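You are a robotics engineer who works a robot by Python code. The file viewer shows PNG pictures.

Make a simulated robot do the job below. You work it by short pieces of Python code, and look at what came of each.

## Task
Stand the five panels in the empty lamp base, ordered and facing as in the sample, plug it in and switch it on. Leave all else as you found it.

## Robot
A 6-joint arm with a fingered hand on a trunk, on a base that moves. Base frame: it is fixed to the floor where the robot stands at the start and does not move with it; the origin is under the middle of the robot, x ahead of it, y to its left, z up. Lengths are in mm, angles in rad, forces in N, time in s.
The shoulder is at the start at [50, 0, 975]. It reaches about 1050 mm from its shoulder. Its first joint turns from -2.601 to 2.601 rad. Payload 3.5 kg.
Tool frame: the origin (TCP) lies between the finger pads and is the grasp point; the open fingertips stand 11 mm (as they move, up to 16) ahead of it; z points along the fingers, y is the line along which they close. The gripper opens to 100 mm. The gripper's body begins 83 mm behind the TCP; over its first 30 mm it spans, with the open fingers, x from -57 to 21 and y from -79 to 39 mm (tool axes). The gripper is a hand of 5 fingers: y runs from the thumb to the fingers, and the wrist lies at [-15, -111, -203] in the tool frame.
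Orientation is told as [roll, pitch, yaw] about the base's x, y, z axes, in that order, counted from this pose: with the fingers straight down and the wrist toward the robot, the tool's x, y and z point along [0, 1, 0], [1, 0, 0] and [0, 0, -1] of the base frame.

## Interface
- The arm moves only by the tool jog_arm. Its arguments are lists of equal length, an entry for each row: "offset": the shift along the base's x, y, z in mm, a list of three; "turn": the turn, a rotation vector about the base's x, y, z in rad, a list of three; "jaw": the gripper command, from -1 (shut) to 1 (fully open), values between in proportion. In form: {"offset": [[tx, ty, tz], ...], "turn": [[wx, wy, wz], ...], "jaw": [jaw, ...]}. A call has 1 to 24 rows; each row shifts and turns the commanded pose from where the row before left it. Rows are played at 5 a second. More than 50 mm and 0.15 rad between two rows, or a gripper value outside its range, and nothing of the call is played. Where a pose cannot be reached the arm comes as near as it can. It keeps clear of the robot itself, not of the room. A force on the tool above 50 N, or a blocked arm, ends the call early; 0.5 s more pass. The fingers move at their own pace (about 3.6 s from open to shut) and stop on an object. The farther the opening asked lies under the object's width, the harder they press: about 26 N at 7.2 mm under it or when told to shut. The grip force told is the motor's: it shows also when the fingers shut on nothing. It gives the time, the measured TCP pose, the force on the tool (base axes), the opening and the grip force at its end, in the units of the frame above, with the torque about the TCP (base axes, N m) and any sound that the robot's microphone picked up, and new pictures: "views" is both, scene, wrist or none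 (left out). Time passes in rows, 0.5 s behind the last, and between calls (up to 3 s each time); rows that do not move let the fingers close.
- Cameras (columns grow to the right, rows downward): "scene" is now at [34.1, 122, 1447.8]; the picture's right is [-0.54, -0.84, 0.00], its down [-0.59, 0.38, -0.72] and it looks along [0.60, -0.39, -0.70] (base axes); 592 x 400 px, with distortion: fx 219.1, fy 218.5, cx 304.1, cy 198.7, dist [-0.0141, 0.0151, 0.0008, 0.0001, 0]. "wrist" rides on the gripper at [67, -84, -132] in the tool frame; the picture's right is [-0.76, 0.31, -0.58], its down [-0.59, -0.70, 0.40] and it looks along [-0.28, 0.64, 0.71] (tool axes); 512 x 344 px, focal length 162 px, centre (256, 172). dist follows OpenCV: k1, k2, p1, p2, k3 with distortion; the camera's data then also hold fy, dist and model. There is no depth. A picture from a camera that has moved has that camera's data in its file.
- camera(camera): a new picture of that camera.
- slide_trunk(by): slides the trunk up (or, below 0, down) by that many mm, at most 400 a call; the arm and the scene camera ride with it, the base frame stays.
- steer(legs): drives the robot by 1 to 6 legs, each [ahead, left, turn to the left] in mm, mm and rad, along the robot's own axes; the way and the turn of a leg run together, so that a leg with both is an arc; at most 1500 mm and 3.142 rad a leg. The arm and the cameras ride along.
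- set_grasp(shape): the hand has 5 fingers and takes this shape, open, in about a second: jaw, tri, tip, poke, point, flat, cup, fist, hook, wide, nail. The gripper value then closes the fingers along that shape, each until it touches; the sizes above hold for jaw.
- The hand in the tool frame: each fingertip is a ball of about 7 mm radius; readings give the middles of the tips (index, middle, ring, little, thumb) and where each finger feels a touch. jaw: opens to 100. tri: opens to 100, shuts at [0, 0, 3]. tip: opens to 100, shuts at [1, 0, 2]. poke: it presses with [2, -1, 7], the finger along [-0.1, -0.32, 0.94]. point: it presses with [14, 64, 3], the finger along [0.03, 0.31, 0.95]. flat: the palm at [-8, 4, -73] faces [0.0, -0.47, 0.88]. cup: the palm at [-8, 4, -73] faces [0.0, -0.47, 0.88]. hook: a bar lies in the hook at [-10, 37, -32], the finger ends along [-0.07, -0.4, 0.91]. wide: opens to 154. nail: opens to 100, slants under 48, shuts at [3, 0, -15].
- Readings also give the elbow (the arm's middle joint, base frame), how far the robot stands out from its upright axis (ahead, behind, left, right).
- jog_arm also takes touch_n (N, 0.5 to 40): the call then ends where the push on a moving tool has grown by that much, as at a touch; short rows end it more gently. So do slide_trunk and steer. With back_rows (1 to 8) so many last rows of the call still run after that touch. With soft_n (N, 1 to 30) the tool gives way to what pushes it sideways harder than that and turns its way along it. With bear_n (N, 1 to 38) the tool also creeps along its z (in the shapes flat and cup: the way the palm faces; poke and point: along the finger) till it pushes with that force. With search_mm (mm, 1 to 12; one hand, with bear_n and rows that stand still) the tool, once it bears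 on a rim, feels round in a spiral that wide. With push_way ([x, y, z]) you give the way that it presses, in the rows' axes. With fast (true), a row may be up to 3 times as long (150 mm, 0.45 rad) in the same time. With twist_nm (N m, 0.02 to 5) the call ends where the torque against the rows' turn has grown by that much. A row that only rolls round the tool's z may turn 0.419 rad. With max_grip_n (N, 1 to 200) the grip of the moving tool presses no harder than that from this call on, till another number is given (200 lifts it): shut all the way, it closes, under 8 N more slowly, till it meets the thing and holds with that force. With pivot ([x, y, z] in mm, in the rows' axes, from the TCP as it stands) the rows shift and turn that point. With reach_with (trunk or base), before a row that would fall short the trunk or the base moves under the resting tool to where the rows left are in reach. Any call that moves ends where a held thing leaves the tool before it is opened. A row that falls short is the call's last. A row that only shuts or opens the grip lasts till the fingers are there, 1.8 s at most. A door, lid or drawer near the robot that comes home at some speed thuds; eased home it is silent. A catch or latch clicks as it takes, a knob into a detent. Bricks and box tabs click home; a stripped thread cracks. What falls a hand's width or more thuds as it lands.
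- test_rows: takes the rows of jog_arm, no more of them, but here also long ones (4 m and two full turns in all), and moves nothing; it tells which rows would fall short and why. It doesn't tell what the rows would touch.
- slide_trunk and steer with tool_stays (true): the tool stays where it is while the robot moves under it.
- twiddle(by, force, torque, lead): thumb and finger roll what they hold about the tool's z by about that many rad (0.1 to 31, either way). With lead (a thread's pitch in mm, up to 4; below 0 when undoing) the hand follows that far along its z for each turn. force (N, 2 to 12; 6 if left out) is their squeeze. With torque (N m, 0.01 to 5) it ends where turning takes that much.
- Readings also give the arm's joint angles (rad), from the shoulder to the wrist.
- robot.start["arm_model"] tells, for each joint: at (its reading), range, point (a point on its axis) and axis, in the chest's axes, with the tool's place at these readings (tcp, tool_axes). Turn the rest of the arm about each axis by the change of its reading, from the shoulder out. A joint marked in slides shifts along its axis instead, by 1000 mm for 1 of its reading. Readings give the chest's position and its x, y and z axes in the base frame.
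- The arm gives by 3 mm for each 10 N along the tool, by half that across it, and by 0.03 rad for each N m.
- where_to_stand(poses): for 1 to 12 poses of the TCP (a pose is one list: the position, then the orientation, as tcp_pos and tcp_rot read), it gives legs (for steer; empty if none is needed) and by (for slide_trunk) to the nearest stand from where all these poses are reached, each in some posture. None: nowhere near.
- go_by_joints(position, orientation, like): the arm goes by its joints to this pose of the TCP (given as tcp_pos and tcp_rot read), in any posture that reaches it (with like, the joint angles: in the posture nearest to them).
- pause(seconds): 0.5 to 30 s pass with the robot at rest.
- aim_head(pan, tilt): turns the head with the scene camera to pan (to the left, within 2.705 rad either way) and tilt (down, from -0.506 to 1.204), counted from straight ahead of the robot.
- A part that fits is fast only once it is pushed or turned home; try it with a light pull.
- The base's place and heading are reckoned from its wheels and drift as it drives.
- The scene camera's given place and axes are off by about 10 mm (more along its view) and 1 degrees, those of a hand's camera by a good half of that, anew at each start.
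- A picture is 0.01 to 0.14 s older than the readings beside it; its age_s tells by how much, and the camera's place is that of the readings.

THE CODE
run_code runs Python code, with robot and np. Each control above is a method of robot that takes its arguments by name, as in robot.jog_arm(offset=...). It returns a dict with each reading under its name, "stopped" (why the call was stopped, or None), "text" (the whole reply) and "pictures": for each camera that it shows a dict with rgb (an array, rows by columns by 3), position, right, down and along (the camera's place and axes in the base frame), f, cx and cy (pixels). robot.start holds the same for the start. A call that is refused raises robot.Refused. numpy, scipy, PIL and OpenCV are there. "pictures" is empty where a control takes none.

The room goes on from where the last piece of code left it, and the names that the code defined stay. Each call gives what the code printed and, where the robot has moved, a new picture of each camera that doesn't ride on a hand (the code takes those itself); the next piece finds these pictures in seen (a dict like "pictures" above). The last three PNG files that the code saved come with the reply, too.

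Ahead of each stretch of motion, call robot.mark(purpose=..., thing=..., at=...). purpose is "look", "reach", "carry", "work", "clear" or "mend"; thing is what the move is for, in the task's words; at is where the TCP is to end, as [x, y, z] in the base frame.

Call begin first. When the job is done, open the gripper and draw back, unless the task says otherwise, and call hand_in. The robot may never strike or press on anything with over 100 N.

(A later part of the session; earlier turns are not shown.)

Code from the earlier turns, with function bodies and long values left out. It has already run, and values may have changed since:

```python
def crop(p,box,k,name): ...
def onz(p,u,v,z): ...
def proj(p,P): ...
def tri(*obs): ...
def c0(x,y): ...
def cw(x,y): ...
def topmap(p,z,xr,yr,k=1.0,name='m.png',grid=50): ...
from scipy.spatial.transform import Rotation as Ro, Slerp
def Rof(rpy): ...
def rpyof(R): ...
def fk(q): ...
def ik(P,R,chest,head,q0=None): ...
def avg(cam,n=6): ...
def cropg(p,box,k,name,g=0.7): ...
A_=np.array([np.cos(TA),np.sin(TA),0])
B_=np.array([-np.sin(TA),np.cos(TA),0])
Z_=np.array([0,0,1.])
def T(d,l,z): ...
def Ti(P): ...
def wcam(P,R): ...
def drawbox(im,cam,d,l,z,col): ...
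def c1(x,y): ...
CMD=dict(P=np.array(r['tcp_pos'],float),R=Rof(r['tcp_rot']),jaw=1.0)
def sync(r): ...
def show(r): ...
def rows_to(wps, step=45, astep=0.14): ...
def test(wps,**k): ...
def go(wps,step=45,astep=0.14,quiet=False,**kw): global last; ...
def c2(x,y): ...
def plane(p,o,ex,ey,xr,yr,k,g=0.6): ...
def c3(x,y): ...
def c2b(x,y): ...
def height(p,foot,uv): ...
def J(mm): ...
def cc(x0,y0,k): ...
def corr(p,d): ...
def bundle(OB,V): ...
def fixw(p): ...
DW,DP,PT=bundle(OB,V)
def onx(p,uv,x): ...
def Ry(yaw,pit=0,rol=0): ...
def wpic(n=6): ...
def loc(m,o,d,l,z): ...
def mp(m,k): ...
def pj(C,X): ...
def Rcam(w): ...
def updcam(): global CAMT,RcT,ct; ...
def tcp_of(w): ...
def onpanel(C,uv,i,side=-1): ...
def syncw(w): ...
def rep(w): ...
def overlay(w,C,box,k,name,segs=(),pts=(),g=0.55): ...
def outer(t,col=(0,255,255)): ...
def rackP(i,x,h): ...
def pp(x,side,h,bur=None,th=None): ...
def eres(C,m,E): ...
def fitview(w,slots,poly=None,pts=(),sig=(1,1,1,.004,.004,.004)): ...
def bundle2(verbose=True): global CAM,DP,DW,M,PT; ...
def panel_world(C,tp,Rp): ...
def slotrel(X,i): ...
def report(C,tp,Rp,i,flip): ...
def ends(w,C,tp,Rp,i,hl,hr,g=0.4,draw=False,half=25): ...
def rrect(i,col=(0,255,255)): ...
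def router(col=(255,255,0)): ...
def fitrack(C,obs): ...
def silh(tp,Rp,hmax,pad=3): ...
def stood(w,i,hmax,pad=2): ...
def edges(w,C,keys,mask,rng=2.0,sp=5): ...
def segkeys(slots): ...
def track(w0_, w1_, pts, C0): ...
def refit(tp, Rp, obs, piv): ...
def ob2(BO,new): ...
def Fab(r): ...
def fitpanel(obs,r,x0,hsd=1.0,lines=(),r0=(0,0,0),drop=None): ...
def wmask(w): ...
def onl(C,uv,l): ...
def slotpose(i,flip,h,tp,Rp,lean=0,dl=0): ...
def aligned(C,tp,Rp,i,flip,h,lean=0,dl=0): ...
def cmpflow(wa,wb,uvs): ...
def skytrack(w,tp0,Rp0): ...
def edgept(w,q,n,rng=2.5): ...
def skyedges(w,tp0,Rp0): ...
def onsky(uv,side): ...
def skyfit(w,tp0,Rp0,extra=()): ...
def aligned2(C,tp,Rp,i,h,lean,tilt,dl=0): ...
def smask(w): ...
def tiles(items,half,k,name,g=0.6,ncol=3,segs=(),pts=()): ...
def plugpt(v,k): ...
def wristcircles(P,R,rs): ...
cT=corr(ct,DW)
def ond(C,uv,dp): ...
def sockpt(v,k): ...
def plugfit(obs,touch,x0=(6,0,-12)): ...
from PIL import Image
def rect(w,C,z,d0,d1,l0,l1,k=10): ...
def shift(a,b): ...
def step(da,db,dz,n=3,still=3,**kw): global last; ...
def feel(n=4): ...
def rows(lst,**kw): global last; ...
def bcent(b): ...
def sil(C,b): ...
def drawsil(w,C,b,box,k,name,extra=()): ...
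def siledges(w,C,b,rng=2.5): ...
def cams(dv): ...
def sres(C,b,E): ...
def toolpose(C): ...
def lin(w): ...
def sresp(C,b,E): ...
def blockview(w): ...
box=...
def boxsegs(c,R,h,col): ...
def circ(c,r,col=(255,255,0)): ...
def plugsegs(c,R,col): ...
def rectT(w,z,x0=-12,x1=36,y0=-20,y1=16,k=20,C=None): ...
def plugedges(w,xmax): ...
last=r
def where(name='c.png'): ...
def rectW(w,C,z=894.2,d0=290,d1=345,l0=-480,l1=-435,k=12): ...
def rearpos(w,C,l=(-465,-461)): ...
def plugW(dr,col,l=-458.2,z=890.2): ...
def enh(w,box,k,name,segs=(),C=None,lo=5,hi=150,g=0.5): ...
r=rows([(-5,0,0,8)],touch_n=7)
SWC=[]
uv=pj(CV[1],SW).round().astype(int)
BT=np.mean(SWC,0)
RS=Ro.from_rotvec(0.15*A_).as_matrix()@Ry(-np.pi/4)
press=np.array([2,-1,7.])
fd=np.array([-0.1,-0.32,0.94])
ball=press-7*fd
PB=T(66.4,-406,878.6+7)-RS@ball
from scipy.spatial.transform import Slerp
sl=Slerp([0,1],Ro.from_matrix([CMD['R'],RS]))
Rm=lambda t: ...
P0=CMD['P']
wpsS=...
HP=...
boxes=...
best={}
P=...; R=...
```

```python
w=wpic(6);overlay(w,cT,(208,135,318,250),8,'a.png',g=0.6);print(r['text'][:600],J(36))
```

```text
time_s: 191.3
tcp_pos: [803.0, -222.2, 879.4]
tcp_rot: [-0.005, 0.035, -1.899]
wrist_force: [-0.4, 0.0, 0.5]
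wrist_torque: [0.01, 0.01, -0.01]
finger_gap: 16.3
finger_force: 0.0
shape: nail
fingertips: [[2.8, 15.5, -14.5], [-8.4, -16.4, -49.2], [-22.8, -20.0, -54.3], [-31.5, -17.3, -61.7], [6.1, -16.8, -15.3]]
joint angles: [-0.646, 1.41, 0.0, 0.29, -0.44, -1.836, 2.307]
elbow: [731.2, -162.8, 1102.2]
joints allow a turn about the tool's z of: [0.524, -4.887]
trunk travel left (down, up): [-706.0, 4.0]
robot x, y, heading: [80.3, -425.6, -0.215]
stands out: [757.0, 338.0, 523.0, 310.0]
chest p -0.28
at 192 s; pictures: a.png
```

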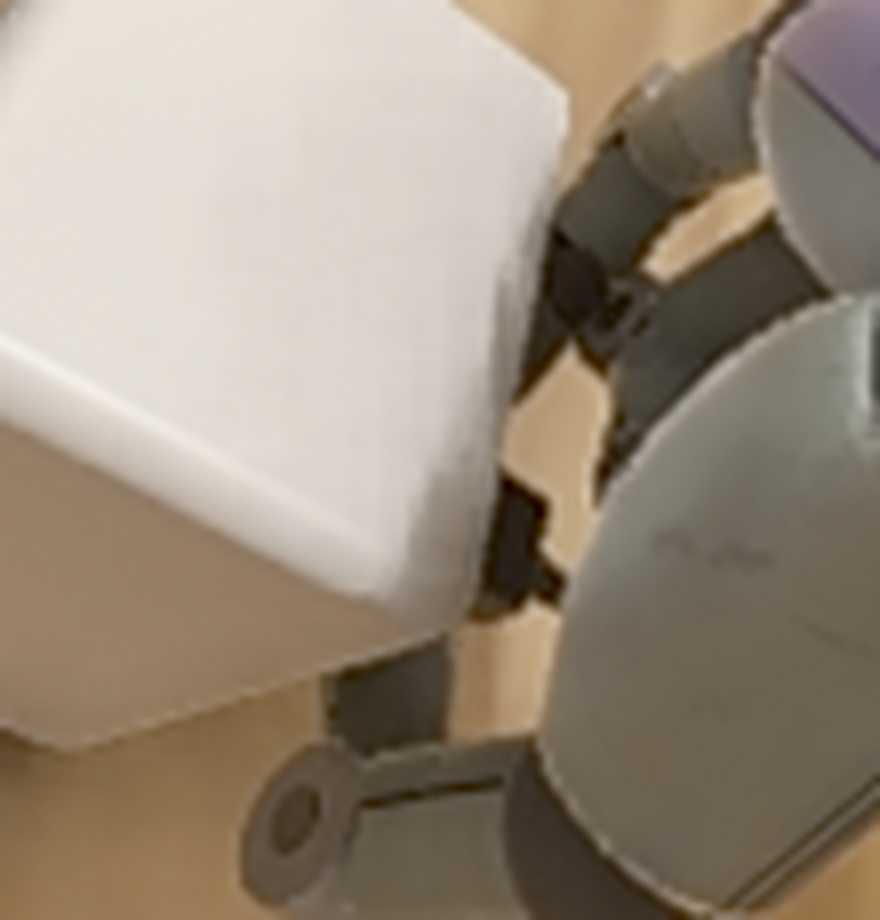

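```python
r=go([(P0-7*A_+25*Z_,None,J(36),13),(T(270,-468,935),Rm(0.1),J(36)),(T(215,-478,950),Rm(0.3),J(36))],quiet=True);Fab(r);print(r['stopped'],r['finger_gap'],r.get('touch'),r.get('heard'))
w76=wpic(12);rep(w76);C76=corr(w76,DW)
try: C76=blockview(w76)
except Exception as e: print(e)
overlay(w76,C76,(0,0,512,344),2.5,'a.png',g=0.7)
uv=pj(C76,T(325,-458,890)).round().astype(int);box=(uv[0]-35,uv[1]-30,uv[0]+35,uv[1]+30)
overlay(w76,C76,box,14,'b.png',g=0.7);overlay(w76,C76,box,14,'c.png',segs=plugW(307.1,(0,255,255)),g=0.7)
```

```text
F a,b,z [ 0.16 -0.27  0.2 ]
None 35.8 None None
tcp [ 210.8 -478.8  952.2] rpy [0.0209, 0.0636, -1.416]
block frame: tcp [ 210.3 -478.5  952. ] tip [ 238.1 -472.9  963.5] 56 0.17
at 193 s; pictures: scene, a.png, b.png, c.png
```

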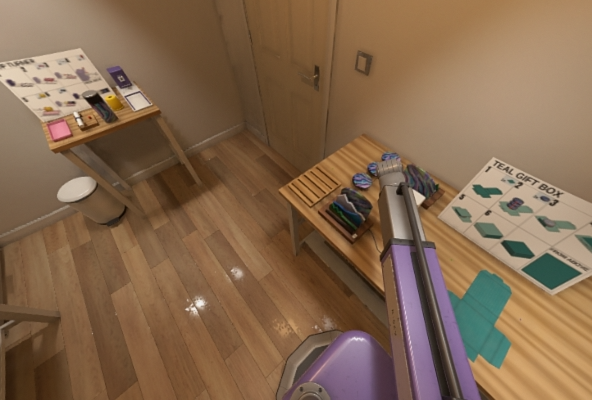

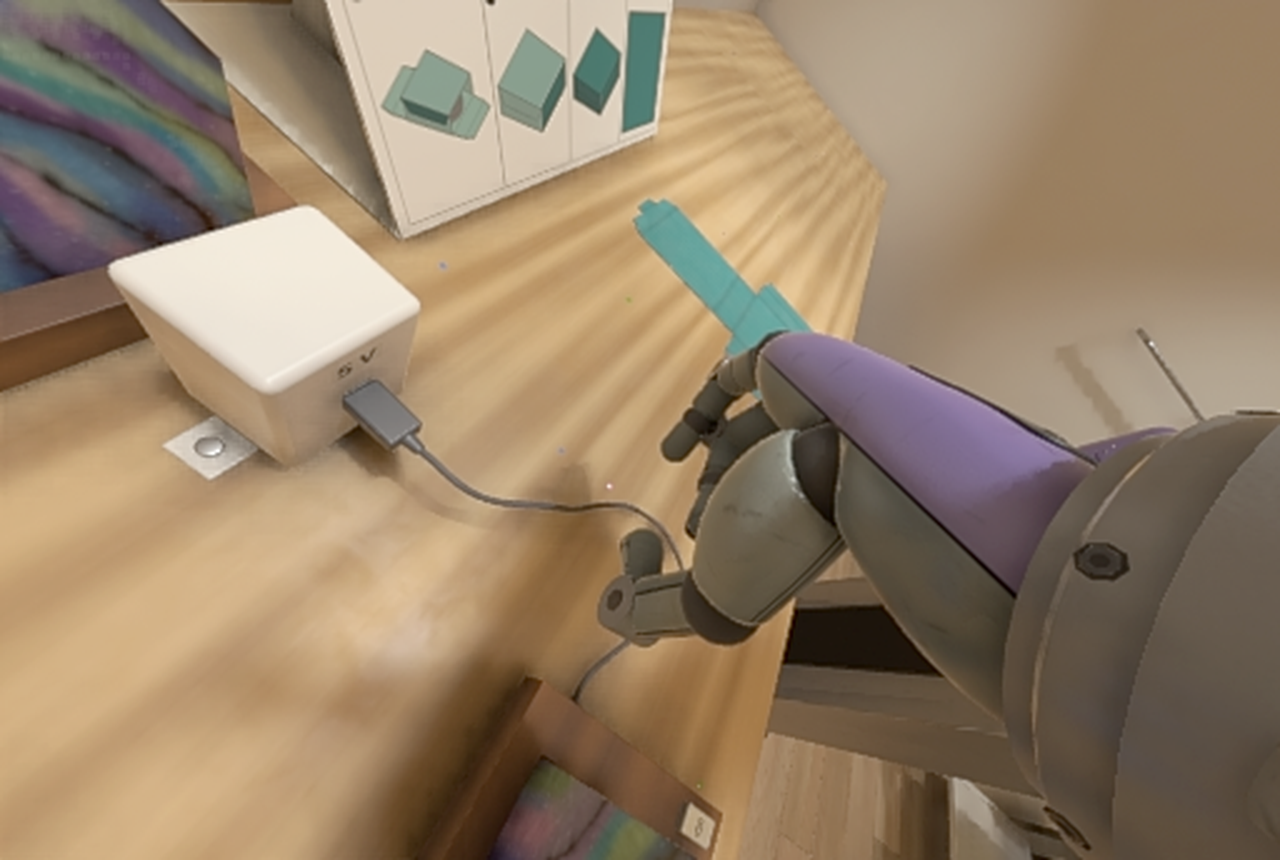

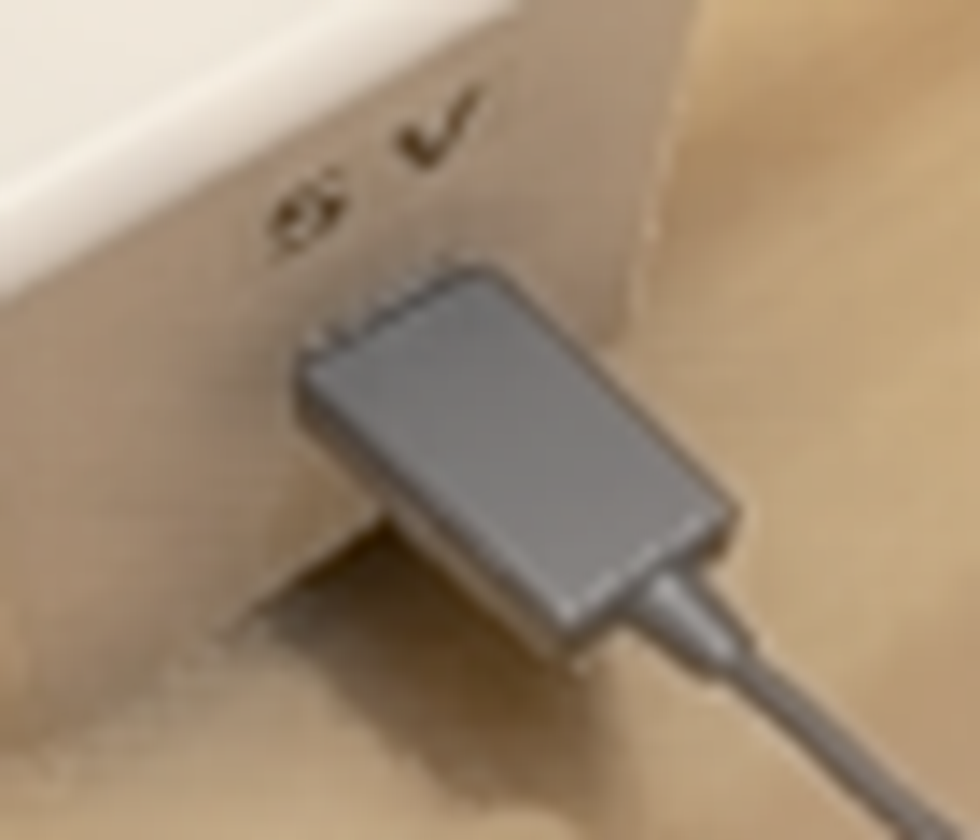

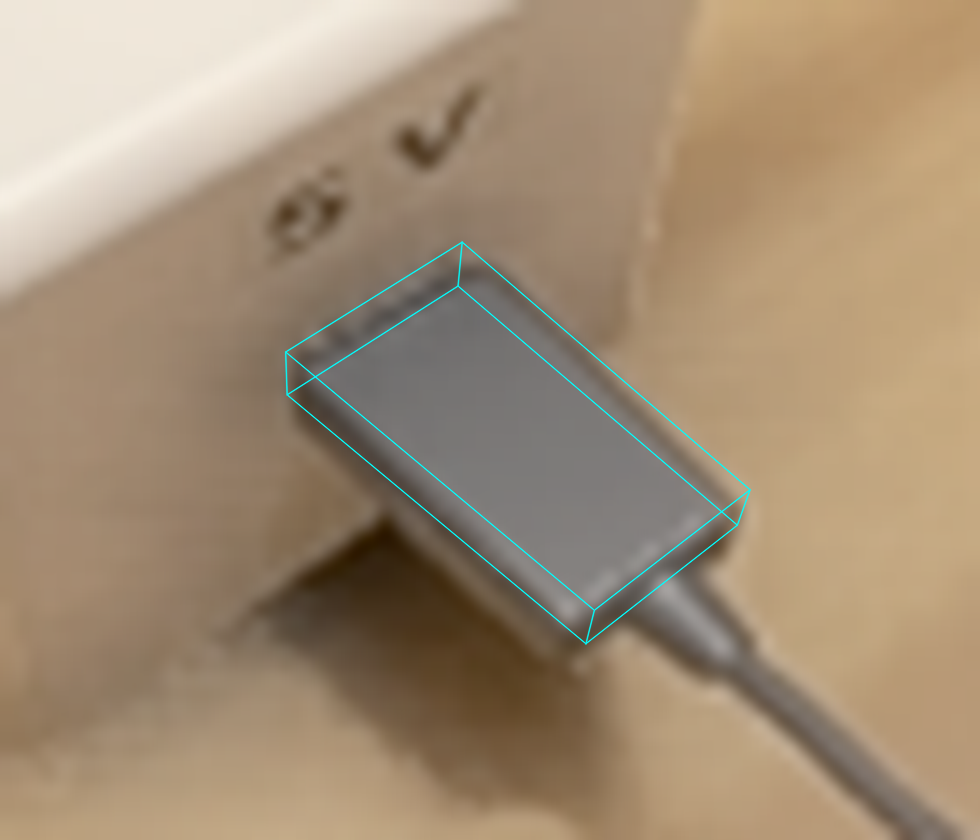

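```python
robot.mark(purpose='reach',thing='switch of the lamp base',at=PB.tolist())
r=go([(T(170,-484,955),Rm(0.5),J(36)),(T(100,-462,950),Rm(0.8),J(36)),(PB+42*Z_-8*B_,RS,J(36),30)],quiet=True);Fab(r);print(r['stopped'],r.get('touch'),r.get('heard'))
assert not r['stopped']
r=robot.set_grasp(shape='poke');last=r;print(r['text'][:700])
w77=wpic(12);rep(w77);C77=corr(w77,DW)
overlay(w77,C77,(0,0,512,344),2.5,'a.png',pts=SWC,g=0.7)
uv=pj(C77,BT).round().astype(int);box=(uv[0]-45,uv[1]-45,uv[0]+55,uv[1]+45)
overlay(w77,C77,box,10,'b.png',pts=SWC,g=0.7);print(box)
```

```text
F a,b,z [-0.28 -0.57 -0.9 ]
None None None
time_s: 196.9
tcp_pos: [558.9, -124.6, 928.8]
tcp_rot: [0.109, 0.113, -1.002]
wrist_force: [-0.4, -0.1, -0.4]
wrist_torque: [-0.02, -0.01, 0.02]
finger_gap: 0.0
finger_force: 0.2
shape: poke
fingertips: [[3.6, 6.0, 1.2], [-9.2, -9.2, -26.8], [-24.5, -13.3, -32.1], [-38.0, -13.3, -40.2], [11.0, 1.9, -36.2]]
joint angles: [-1.026, 1.435, 0.0, 0.03, -0.541, -1.491, 1.918]
elbow: [411.2, -144.7, 1155.0]
trunk travel left (down, up): [-706.0, 4.0]
robot x, y, heading: [80.4, -425.6, -0.215]
stands out: [442.0, 338.0, 511.0, 310.0]
chest position: [85.2, -427.8, 1211.7]
chest axes: [[0.9774, -0.2113, -0.0001], [0.2113, 0.9774, -0.0017], [0.0004, 0.0017, 1.0]]
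head pan, tilt: [0.848, 0.948]
tcp [  59.2 -415.3  928.5] rpy [0.1108, 0.1136, -0.7836]
(np.int64(186), np.int64(162), np.int64(286), np.int64(252))
at 197 s; pictures: scene, a.png, b.png
```

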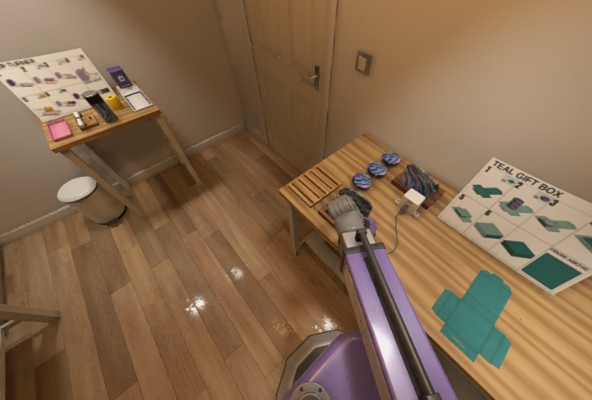

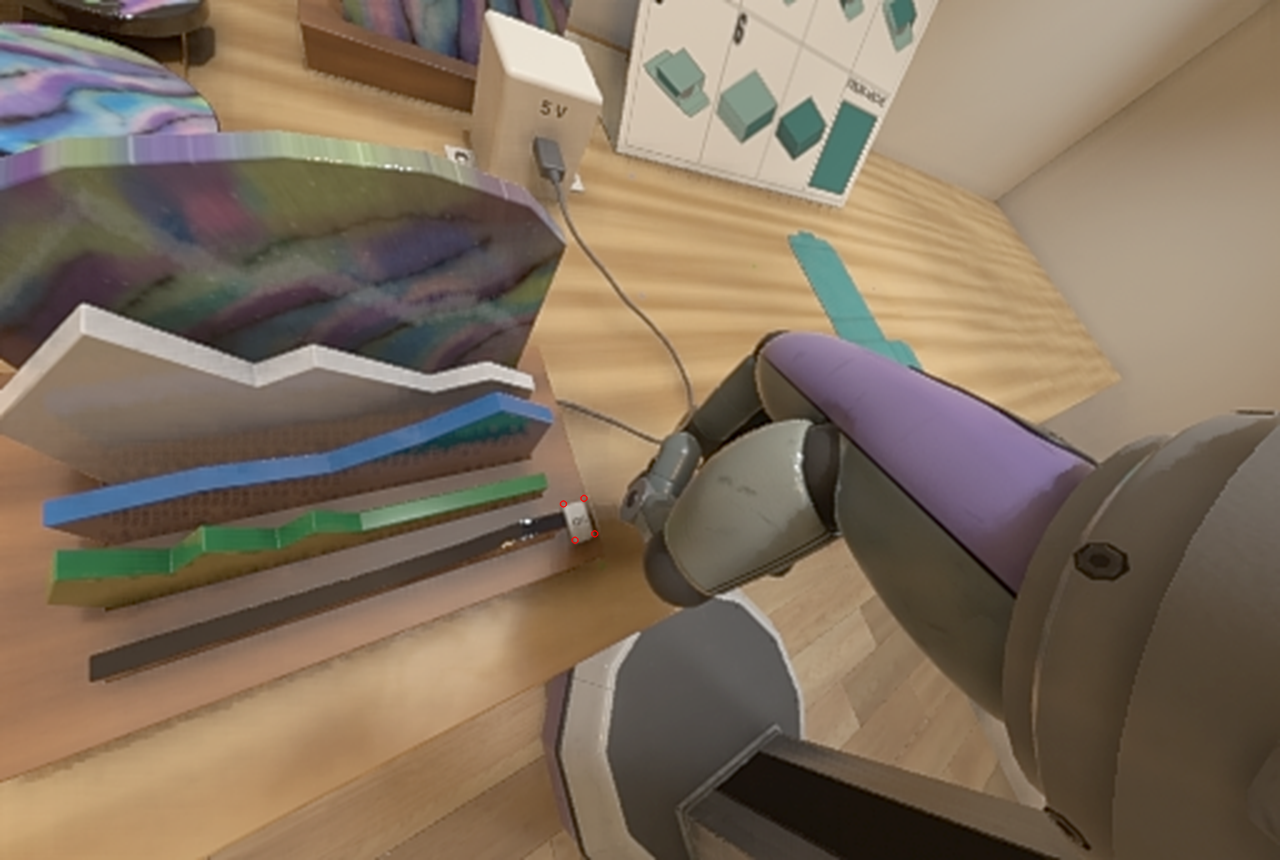

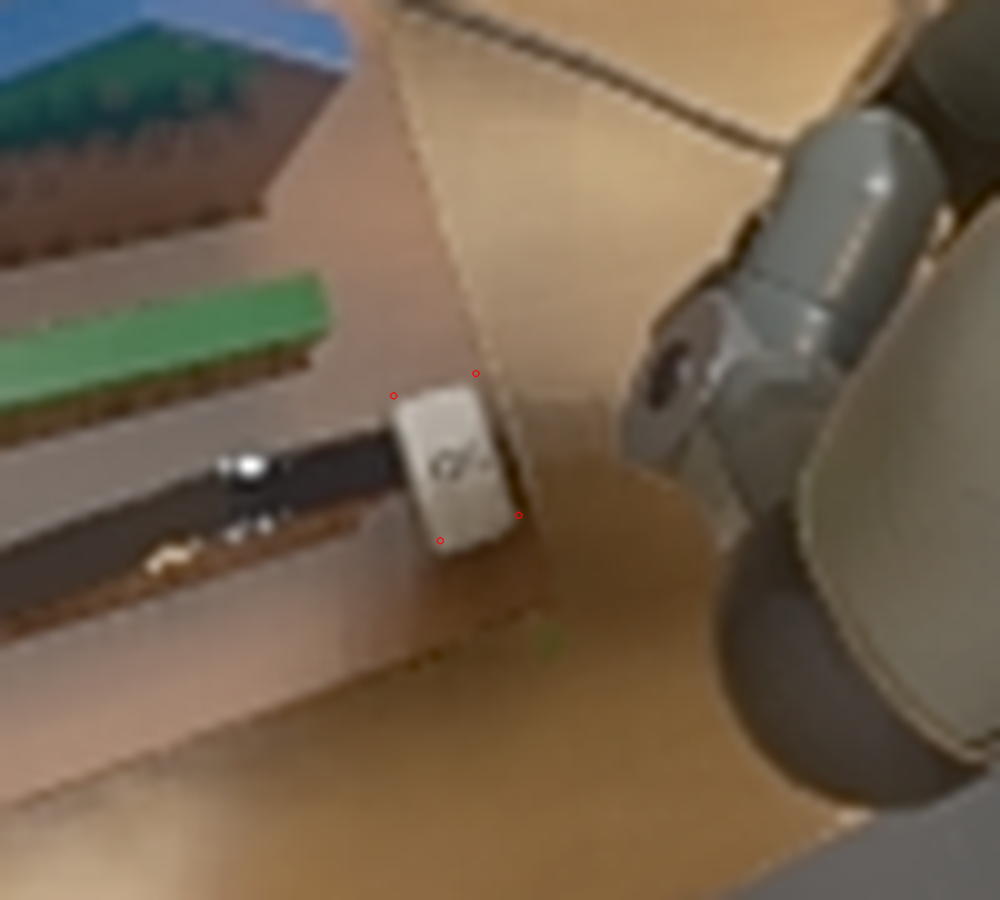

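```python
Pw,Rw=tcp_of(w77);CMD['P']=(Pw+np.array(last['tcp_pos']))/2;CMD['jaw']=1
tipb=np.array([3.2,3.8,0.8])
PB=T(65.6,-406,878.6+7)-RS@tipb;print(Ti(PB),Ti(CMD['P']))
r=go([(PB+10*Z_,RS,1,14)],quiet=True,max_grip_n=200);Fab(r);print(r['stopped'],r.get('touch'),r.get('heard'),r['fingertips'])
w78=wpic(12);rep(w78);C78=corr(w78,DW)
P,R=tcp_of(w78);print('ball',Ti(P+R@r['fingertips'][0]),Ti(np.array(r['tcp_pos'])+R@r['fingertips'][0]))
uv=pj(C78,BT).round().astype(int);box=(uv[0]-45,uv[1]-45,uv[0]+55,uv[1]+45)
overlay(w78,C78,box,10,'b.png',pts=SWC,segs=[(P+R@a,P+R@b,c) for a,b,c in circ(r['fingertips'][0],7)],g=0.7)
```

```text
[  60.7 -405.7  886.5] [  59.6 -414.9  928.6]
F a,b,z [ 0.03  0.31 -0.5 ]
None None None [[2.5, 1.3, 0.0], [-8.4, -12.5, -31.7], [-24.0, -16.9, -41.2], [-34.9, -16.3, -48.1], [6.8, -3.3, -38.7]]
tcp [  61.2 -406.8  897.1] rpy [0.1096, 0.1135, -0.7842]
ball [  63.9 -405.9  897.3] [  63.9 -405.   897. ]
at 198 s; pictures: scene, b.png
```

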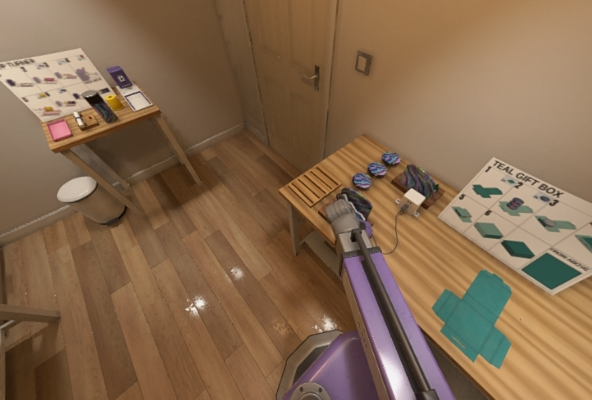

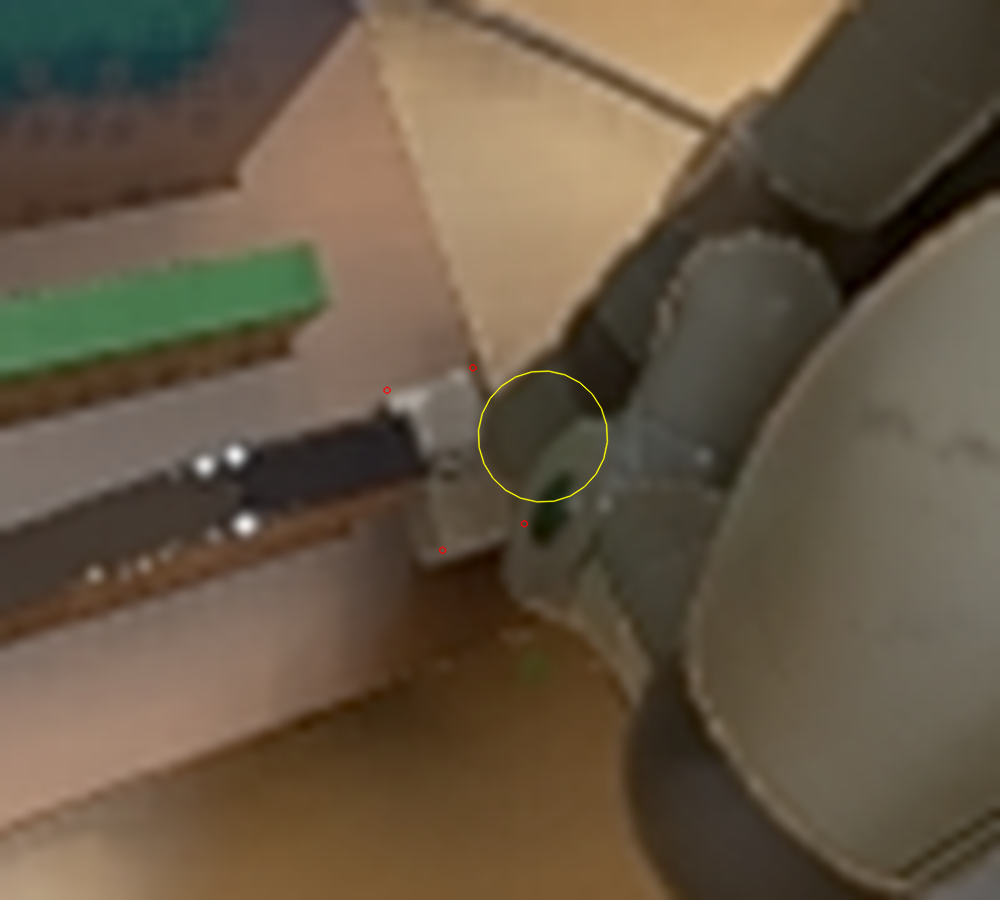

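```python
robot.mark(purpose='work',thing='switch of the lamp base',at=(PB-3*Z_).tolist())
lst=[(1.5,-0.3,-9,3),(0,0,-12,10),(0,-2,16,2)]
off=[]
for da,db,dz,n in lst: off+=[((da*A_+db*B_+dz*Z_)/n).tolist()]*n
r=robot.jog_arm(offset=off,turn=[[0,0,0]]*len(off),jaw=[1]*len(off),touch_n=7,back_rows=2);last=r;sync(r)
print(r['text'][:420],r['stopped'],r.get('heard'),Ti(r['tcp_pos']))
w79=wpic(8);C79=corr(w79,DW)
overlay(w79,C79,(0,0,512,344),2.5,'a.png',g=0.8)
uv=pj(C79,BT).round().astype(int);box=(uv[0]-45,uv[1]-45,uv[0]+55,uv[1]+45)
overlay(w79,C79,box,10,'b.png',g=0.7)
```

```text
time_s: 201.6
tcp_pos: [562.2, -119.7, 899.4]
tcp_rot: [0.109, 0.113, -1.002]
wrist_force: [-0.7, 0.8, 0.0]
wrist_torque: [-0.01, 0.01, 0.04]
finger_gap: 0.0
finger_force: 0.1
shape: poke
fingertips: [[2.5, 1.3, 0.0], [-8.4, -12.5, -31.7], [-24.0, -16.9, -41.2], [-34.9, -16.3, -48.1], [6.8, -3.3, -38.7]]
joint angles: [-1.028, 1.377, 0.0, 0.042, -0.543, -1.443, 1.95]
elbow: [415.0, -139.1, 1129.0]
joints allow a turn None click [  62.1 -408.9  899.4]
at 202 s; pictures: scene, a.png, b.png
```

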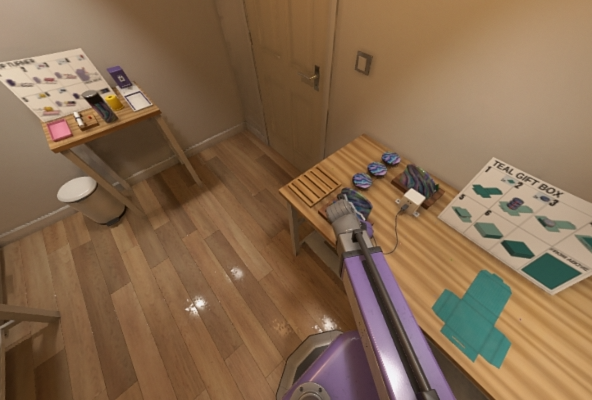

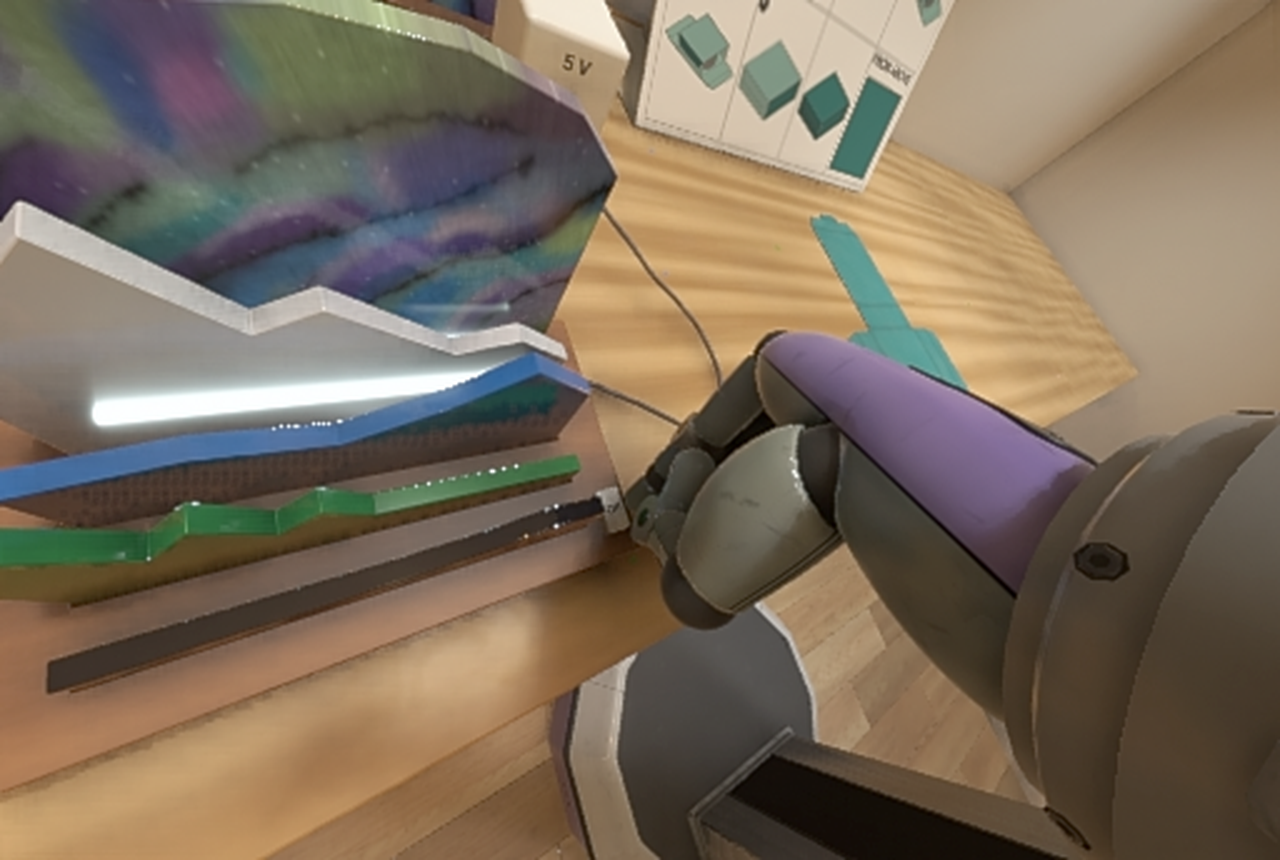

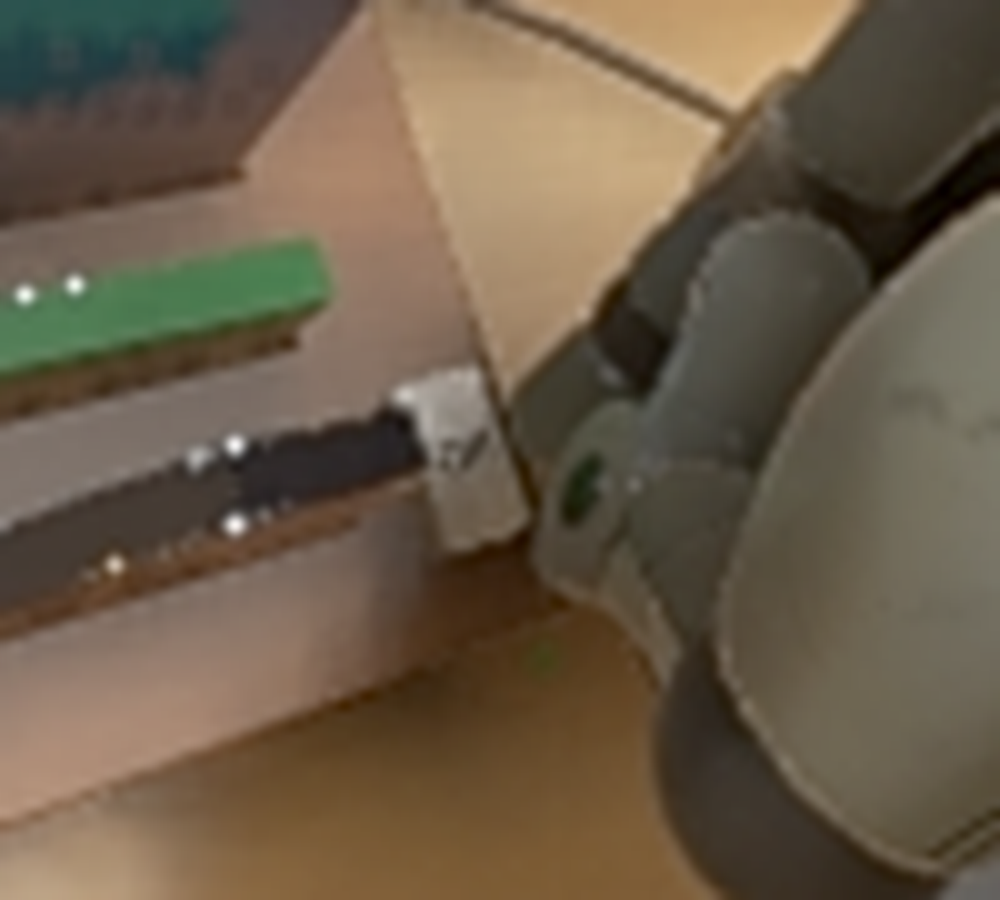

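```python
Rz=lambda a:Ro.from_rotvec(a*Z_).as_matrix()
wpsE=[(T(68,-422,950),RS,1,28),(T(105,-462,1025),Rz(-0.1)@RS,1),(T(222,-620,1060),Rz(-0.45)@RS,1)]
rw,_=rows_to(wpsE);t=robot.test_rows(**rw);print(t['text'][:200])
P,R=CMD['P'],CMD['R'];best={}
HP2=np.delete(HP,[21,22],0)
for wi,wp in enumerate(wpsE):
    P1,R1=wp[0],wp[1];s2=Slerp([0,1],Ro.from_matrix([R,R1]))
    for tt in np.linspace(0,1,12):
        X=(P+(P1-P)*tt)+HP2@s2(tt).as_matrix().T;Xt=np.array([Ti(x) for x in X])
        for k,(lo,hi) in boxes.items():
            d=np.linalg.norm(np.maximum(0,np.maximum(np.array(lo)-Xt,Xt-np.array(hi))),axis=1);best[k]=min(best.get(k,999),round(d.min(),1))
    P,R=P1,R1
print(best)
assert 'every row is in reach' in t['text'] and min(best.values())>20
robot.mark(purpose='clear',thing='lamp',at=wpsE[-1][0].tolist())
r=go(wpsE,quiet=True);Fab(r);print(r['stopped'],r.get('touch'),r.get('heard'))
r=robot.set_grasp(shape='jaw');last=r;print(r['finger_gap'],r.get('heard'))
s=avg('scene');crop(s,(270,130,460,270),7,'a.png')
w80=wpic(10);C80=corr(w80,DW);overlay(w80,C80,(0,0,512,344),2.5,'b.png',g=0.8)
```

```text
every row is in reach
fingertips at the last pose, as now bent (base frame): [[677.0, -362.0, 1058.0], [660.0, -353.0, 1090.0], [644.0, -351.0, 1098.0], [633.0, -354.0, 1104.0], [677.0, -361.0, 1098.0
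{'sky': np.float64(53.1), 'white': np.float64(39.9), 'blue': np.float64(36.2), 'green': np.float64(40.1), 'black': np.float64(35.0)}
F a,b,z [ 1.02  0.02 -0.2 ]
None None None
97.6 None
at 205 s; pictures: scene, a.png, b.png
```

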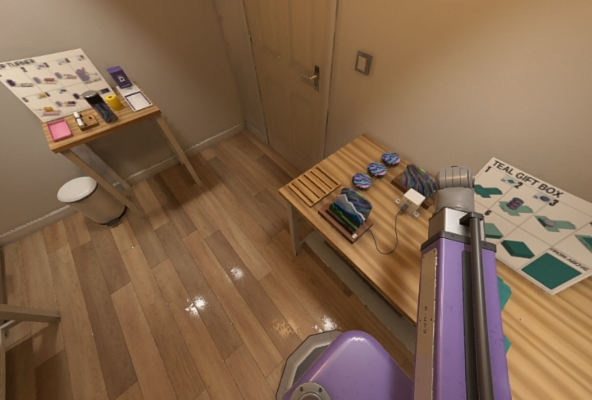

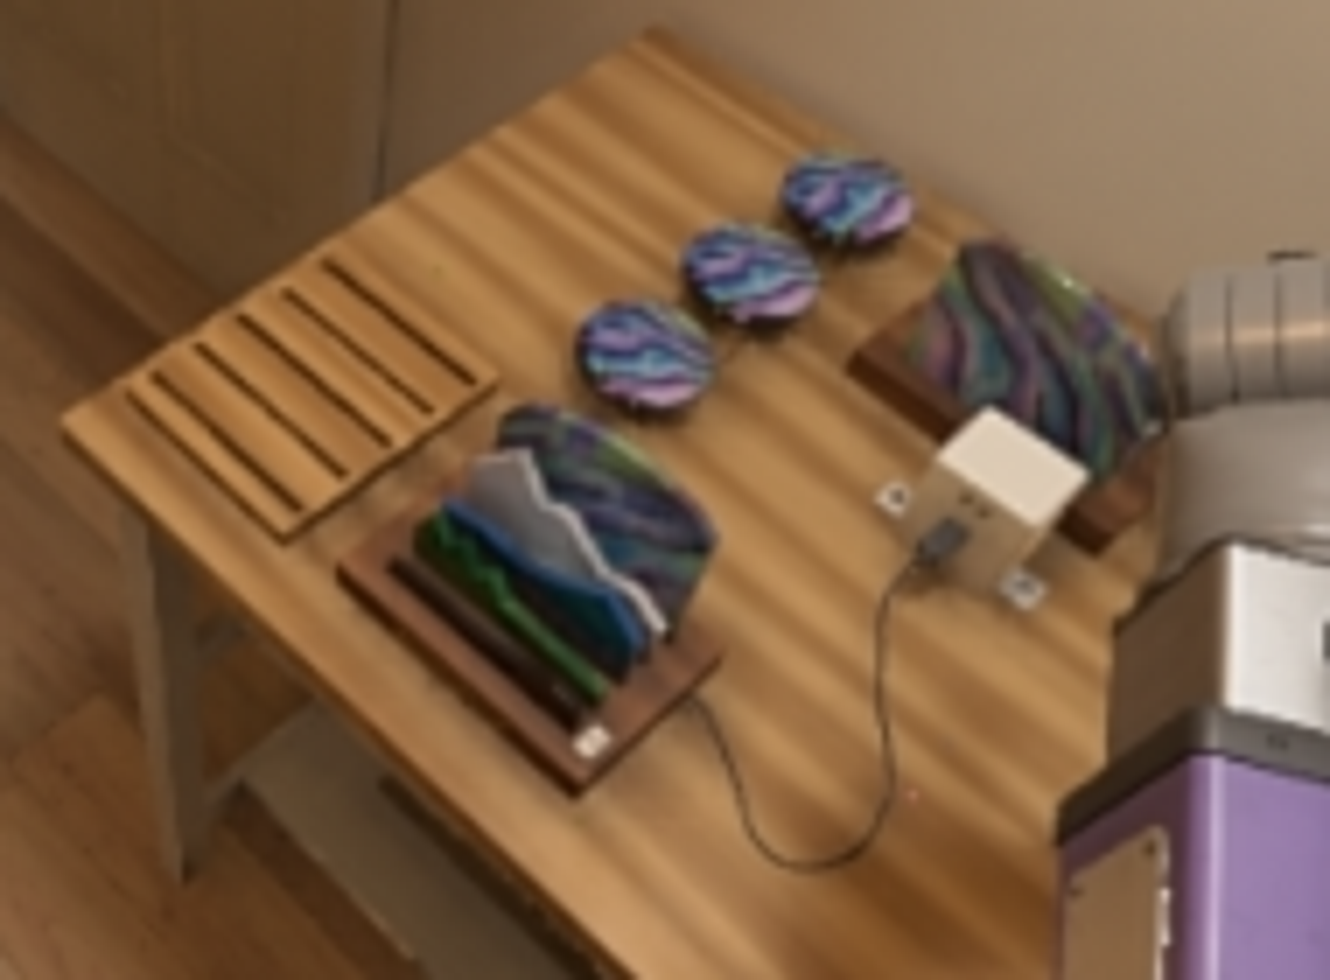

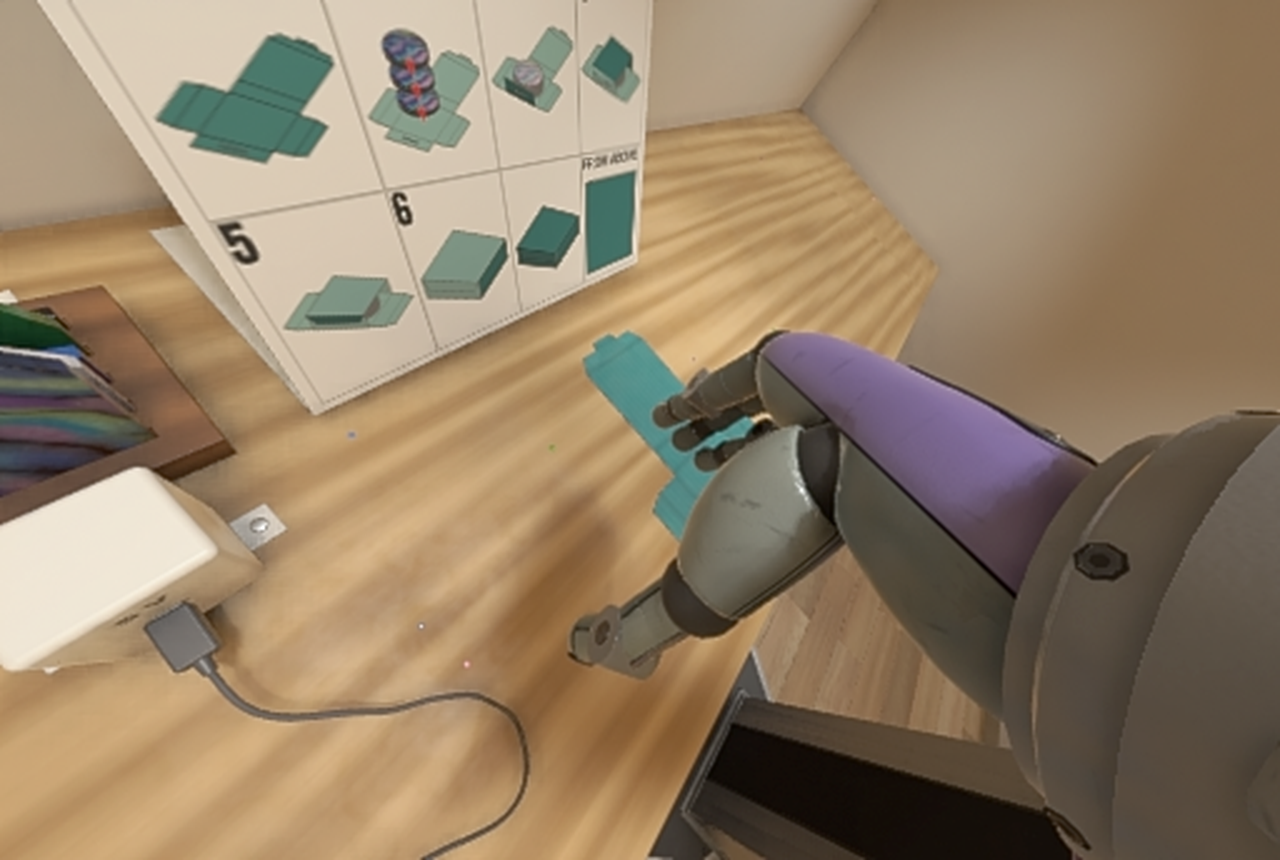

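```python
now=avg('scene',12)
old=[(n,v) for n,v in list(globals().items()) if isinstance(v,dict) and 'rgb' in v and getattr(v['rgb'],'shape',(0,0))[1]==592 and np.linalg.norm(np.array(v['along'])-now['along'])<0.03 and np.linalg.norm(np.array(v['position'])-now['position'])<25]
print([n for n,_ in old])
def col(p,X):
    uv=pj(p,X).round().astype(int);return p['rgb'][uv[1]-1:uv[1]+2,uv[0]-1:uv[0]+2].reshape(-1,3).mean(0).round()
tl=[]
for n,v in old[-8:]:
    print(n,'white',v['rgb'][198:202,340:344].reshape(-1,3).mean(0).round(),'sky',v['rgb'][200:210,356:366].reshape(-1,3).mean(0).round(),'table',v['rgb'][205:212,378:386].reshape(-1,3).mean(0).round())
    tl.append(np.array(Image.fromarray(v['rgb'].astype(np.uint8)).crop((312,180,382,250)).resize((350,350),Image.LANCZOS)))
while len(tl)%4: tl.append(np.zeros_like(tl[0]))
Image.fromarray(np.vstack([np.hstack(tl[i:i+4]) for i in range(0,len(tl),4)])).save('a.png')
```

```text
['s', 'p46', 'now']
s white [100.  89.  84.] sky [57. 60. 71.] table [171. 125.  75.]
p46 white [76. 60. 52.] sky [172. 160. 150.] table [177. 160. 143.]
now white [100.  89.  84.] sky [57. 60. 70.] table [171. 125.  75.]
at 205 s; pictures: a.png
```

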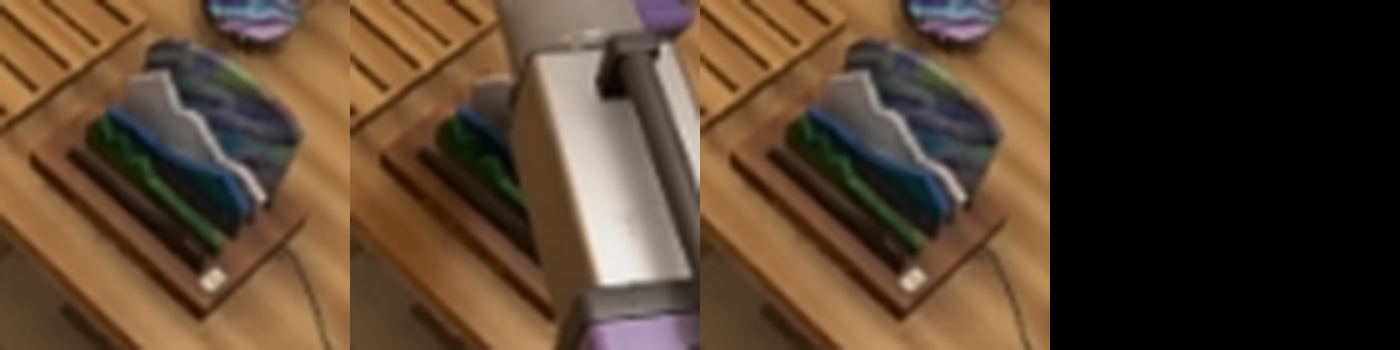

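Request:
hand_in()

```text
Handed in.
```

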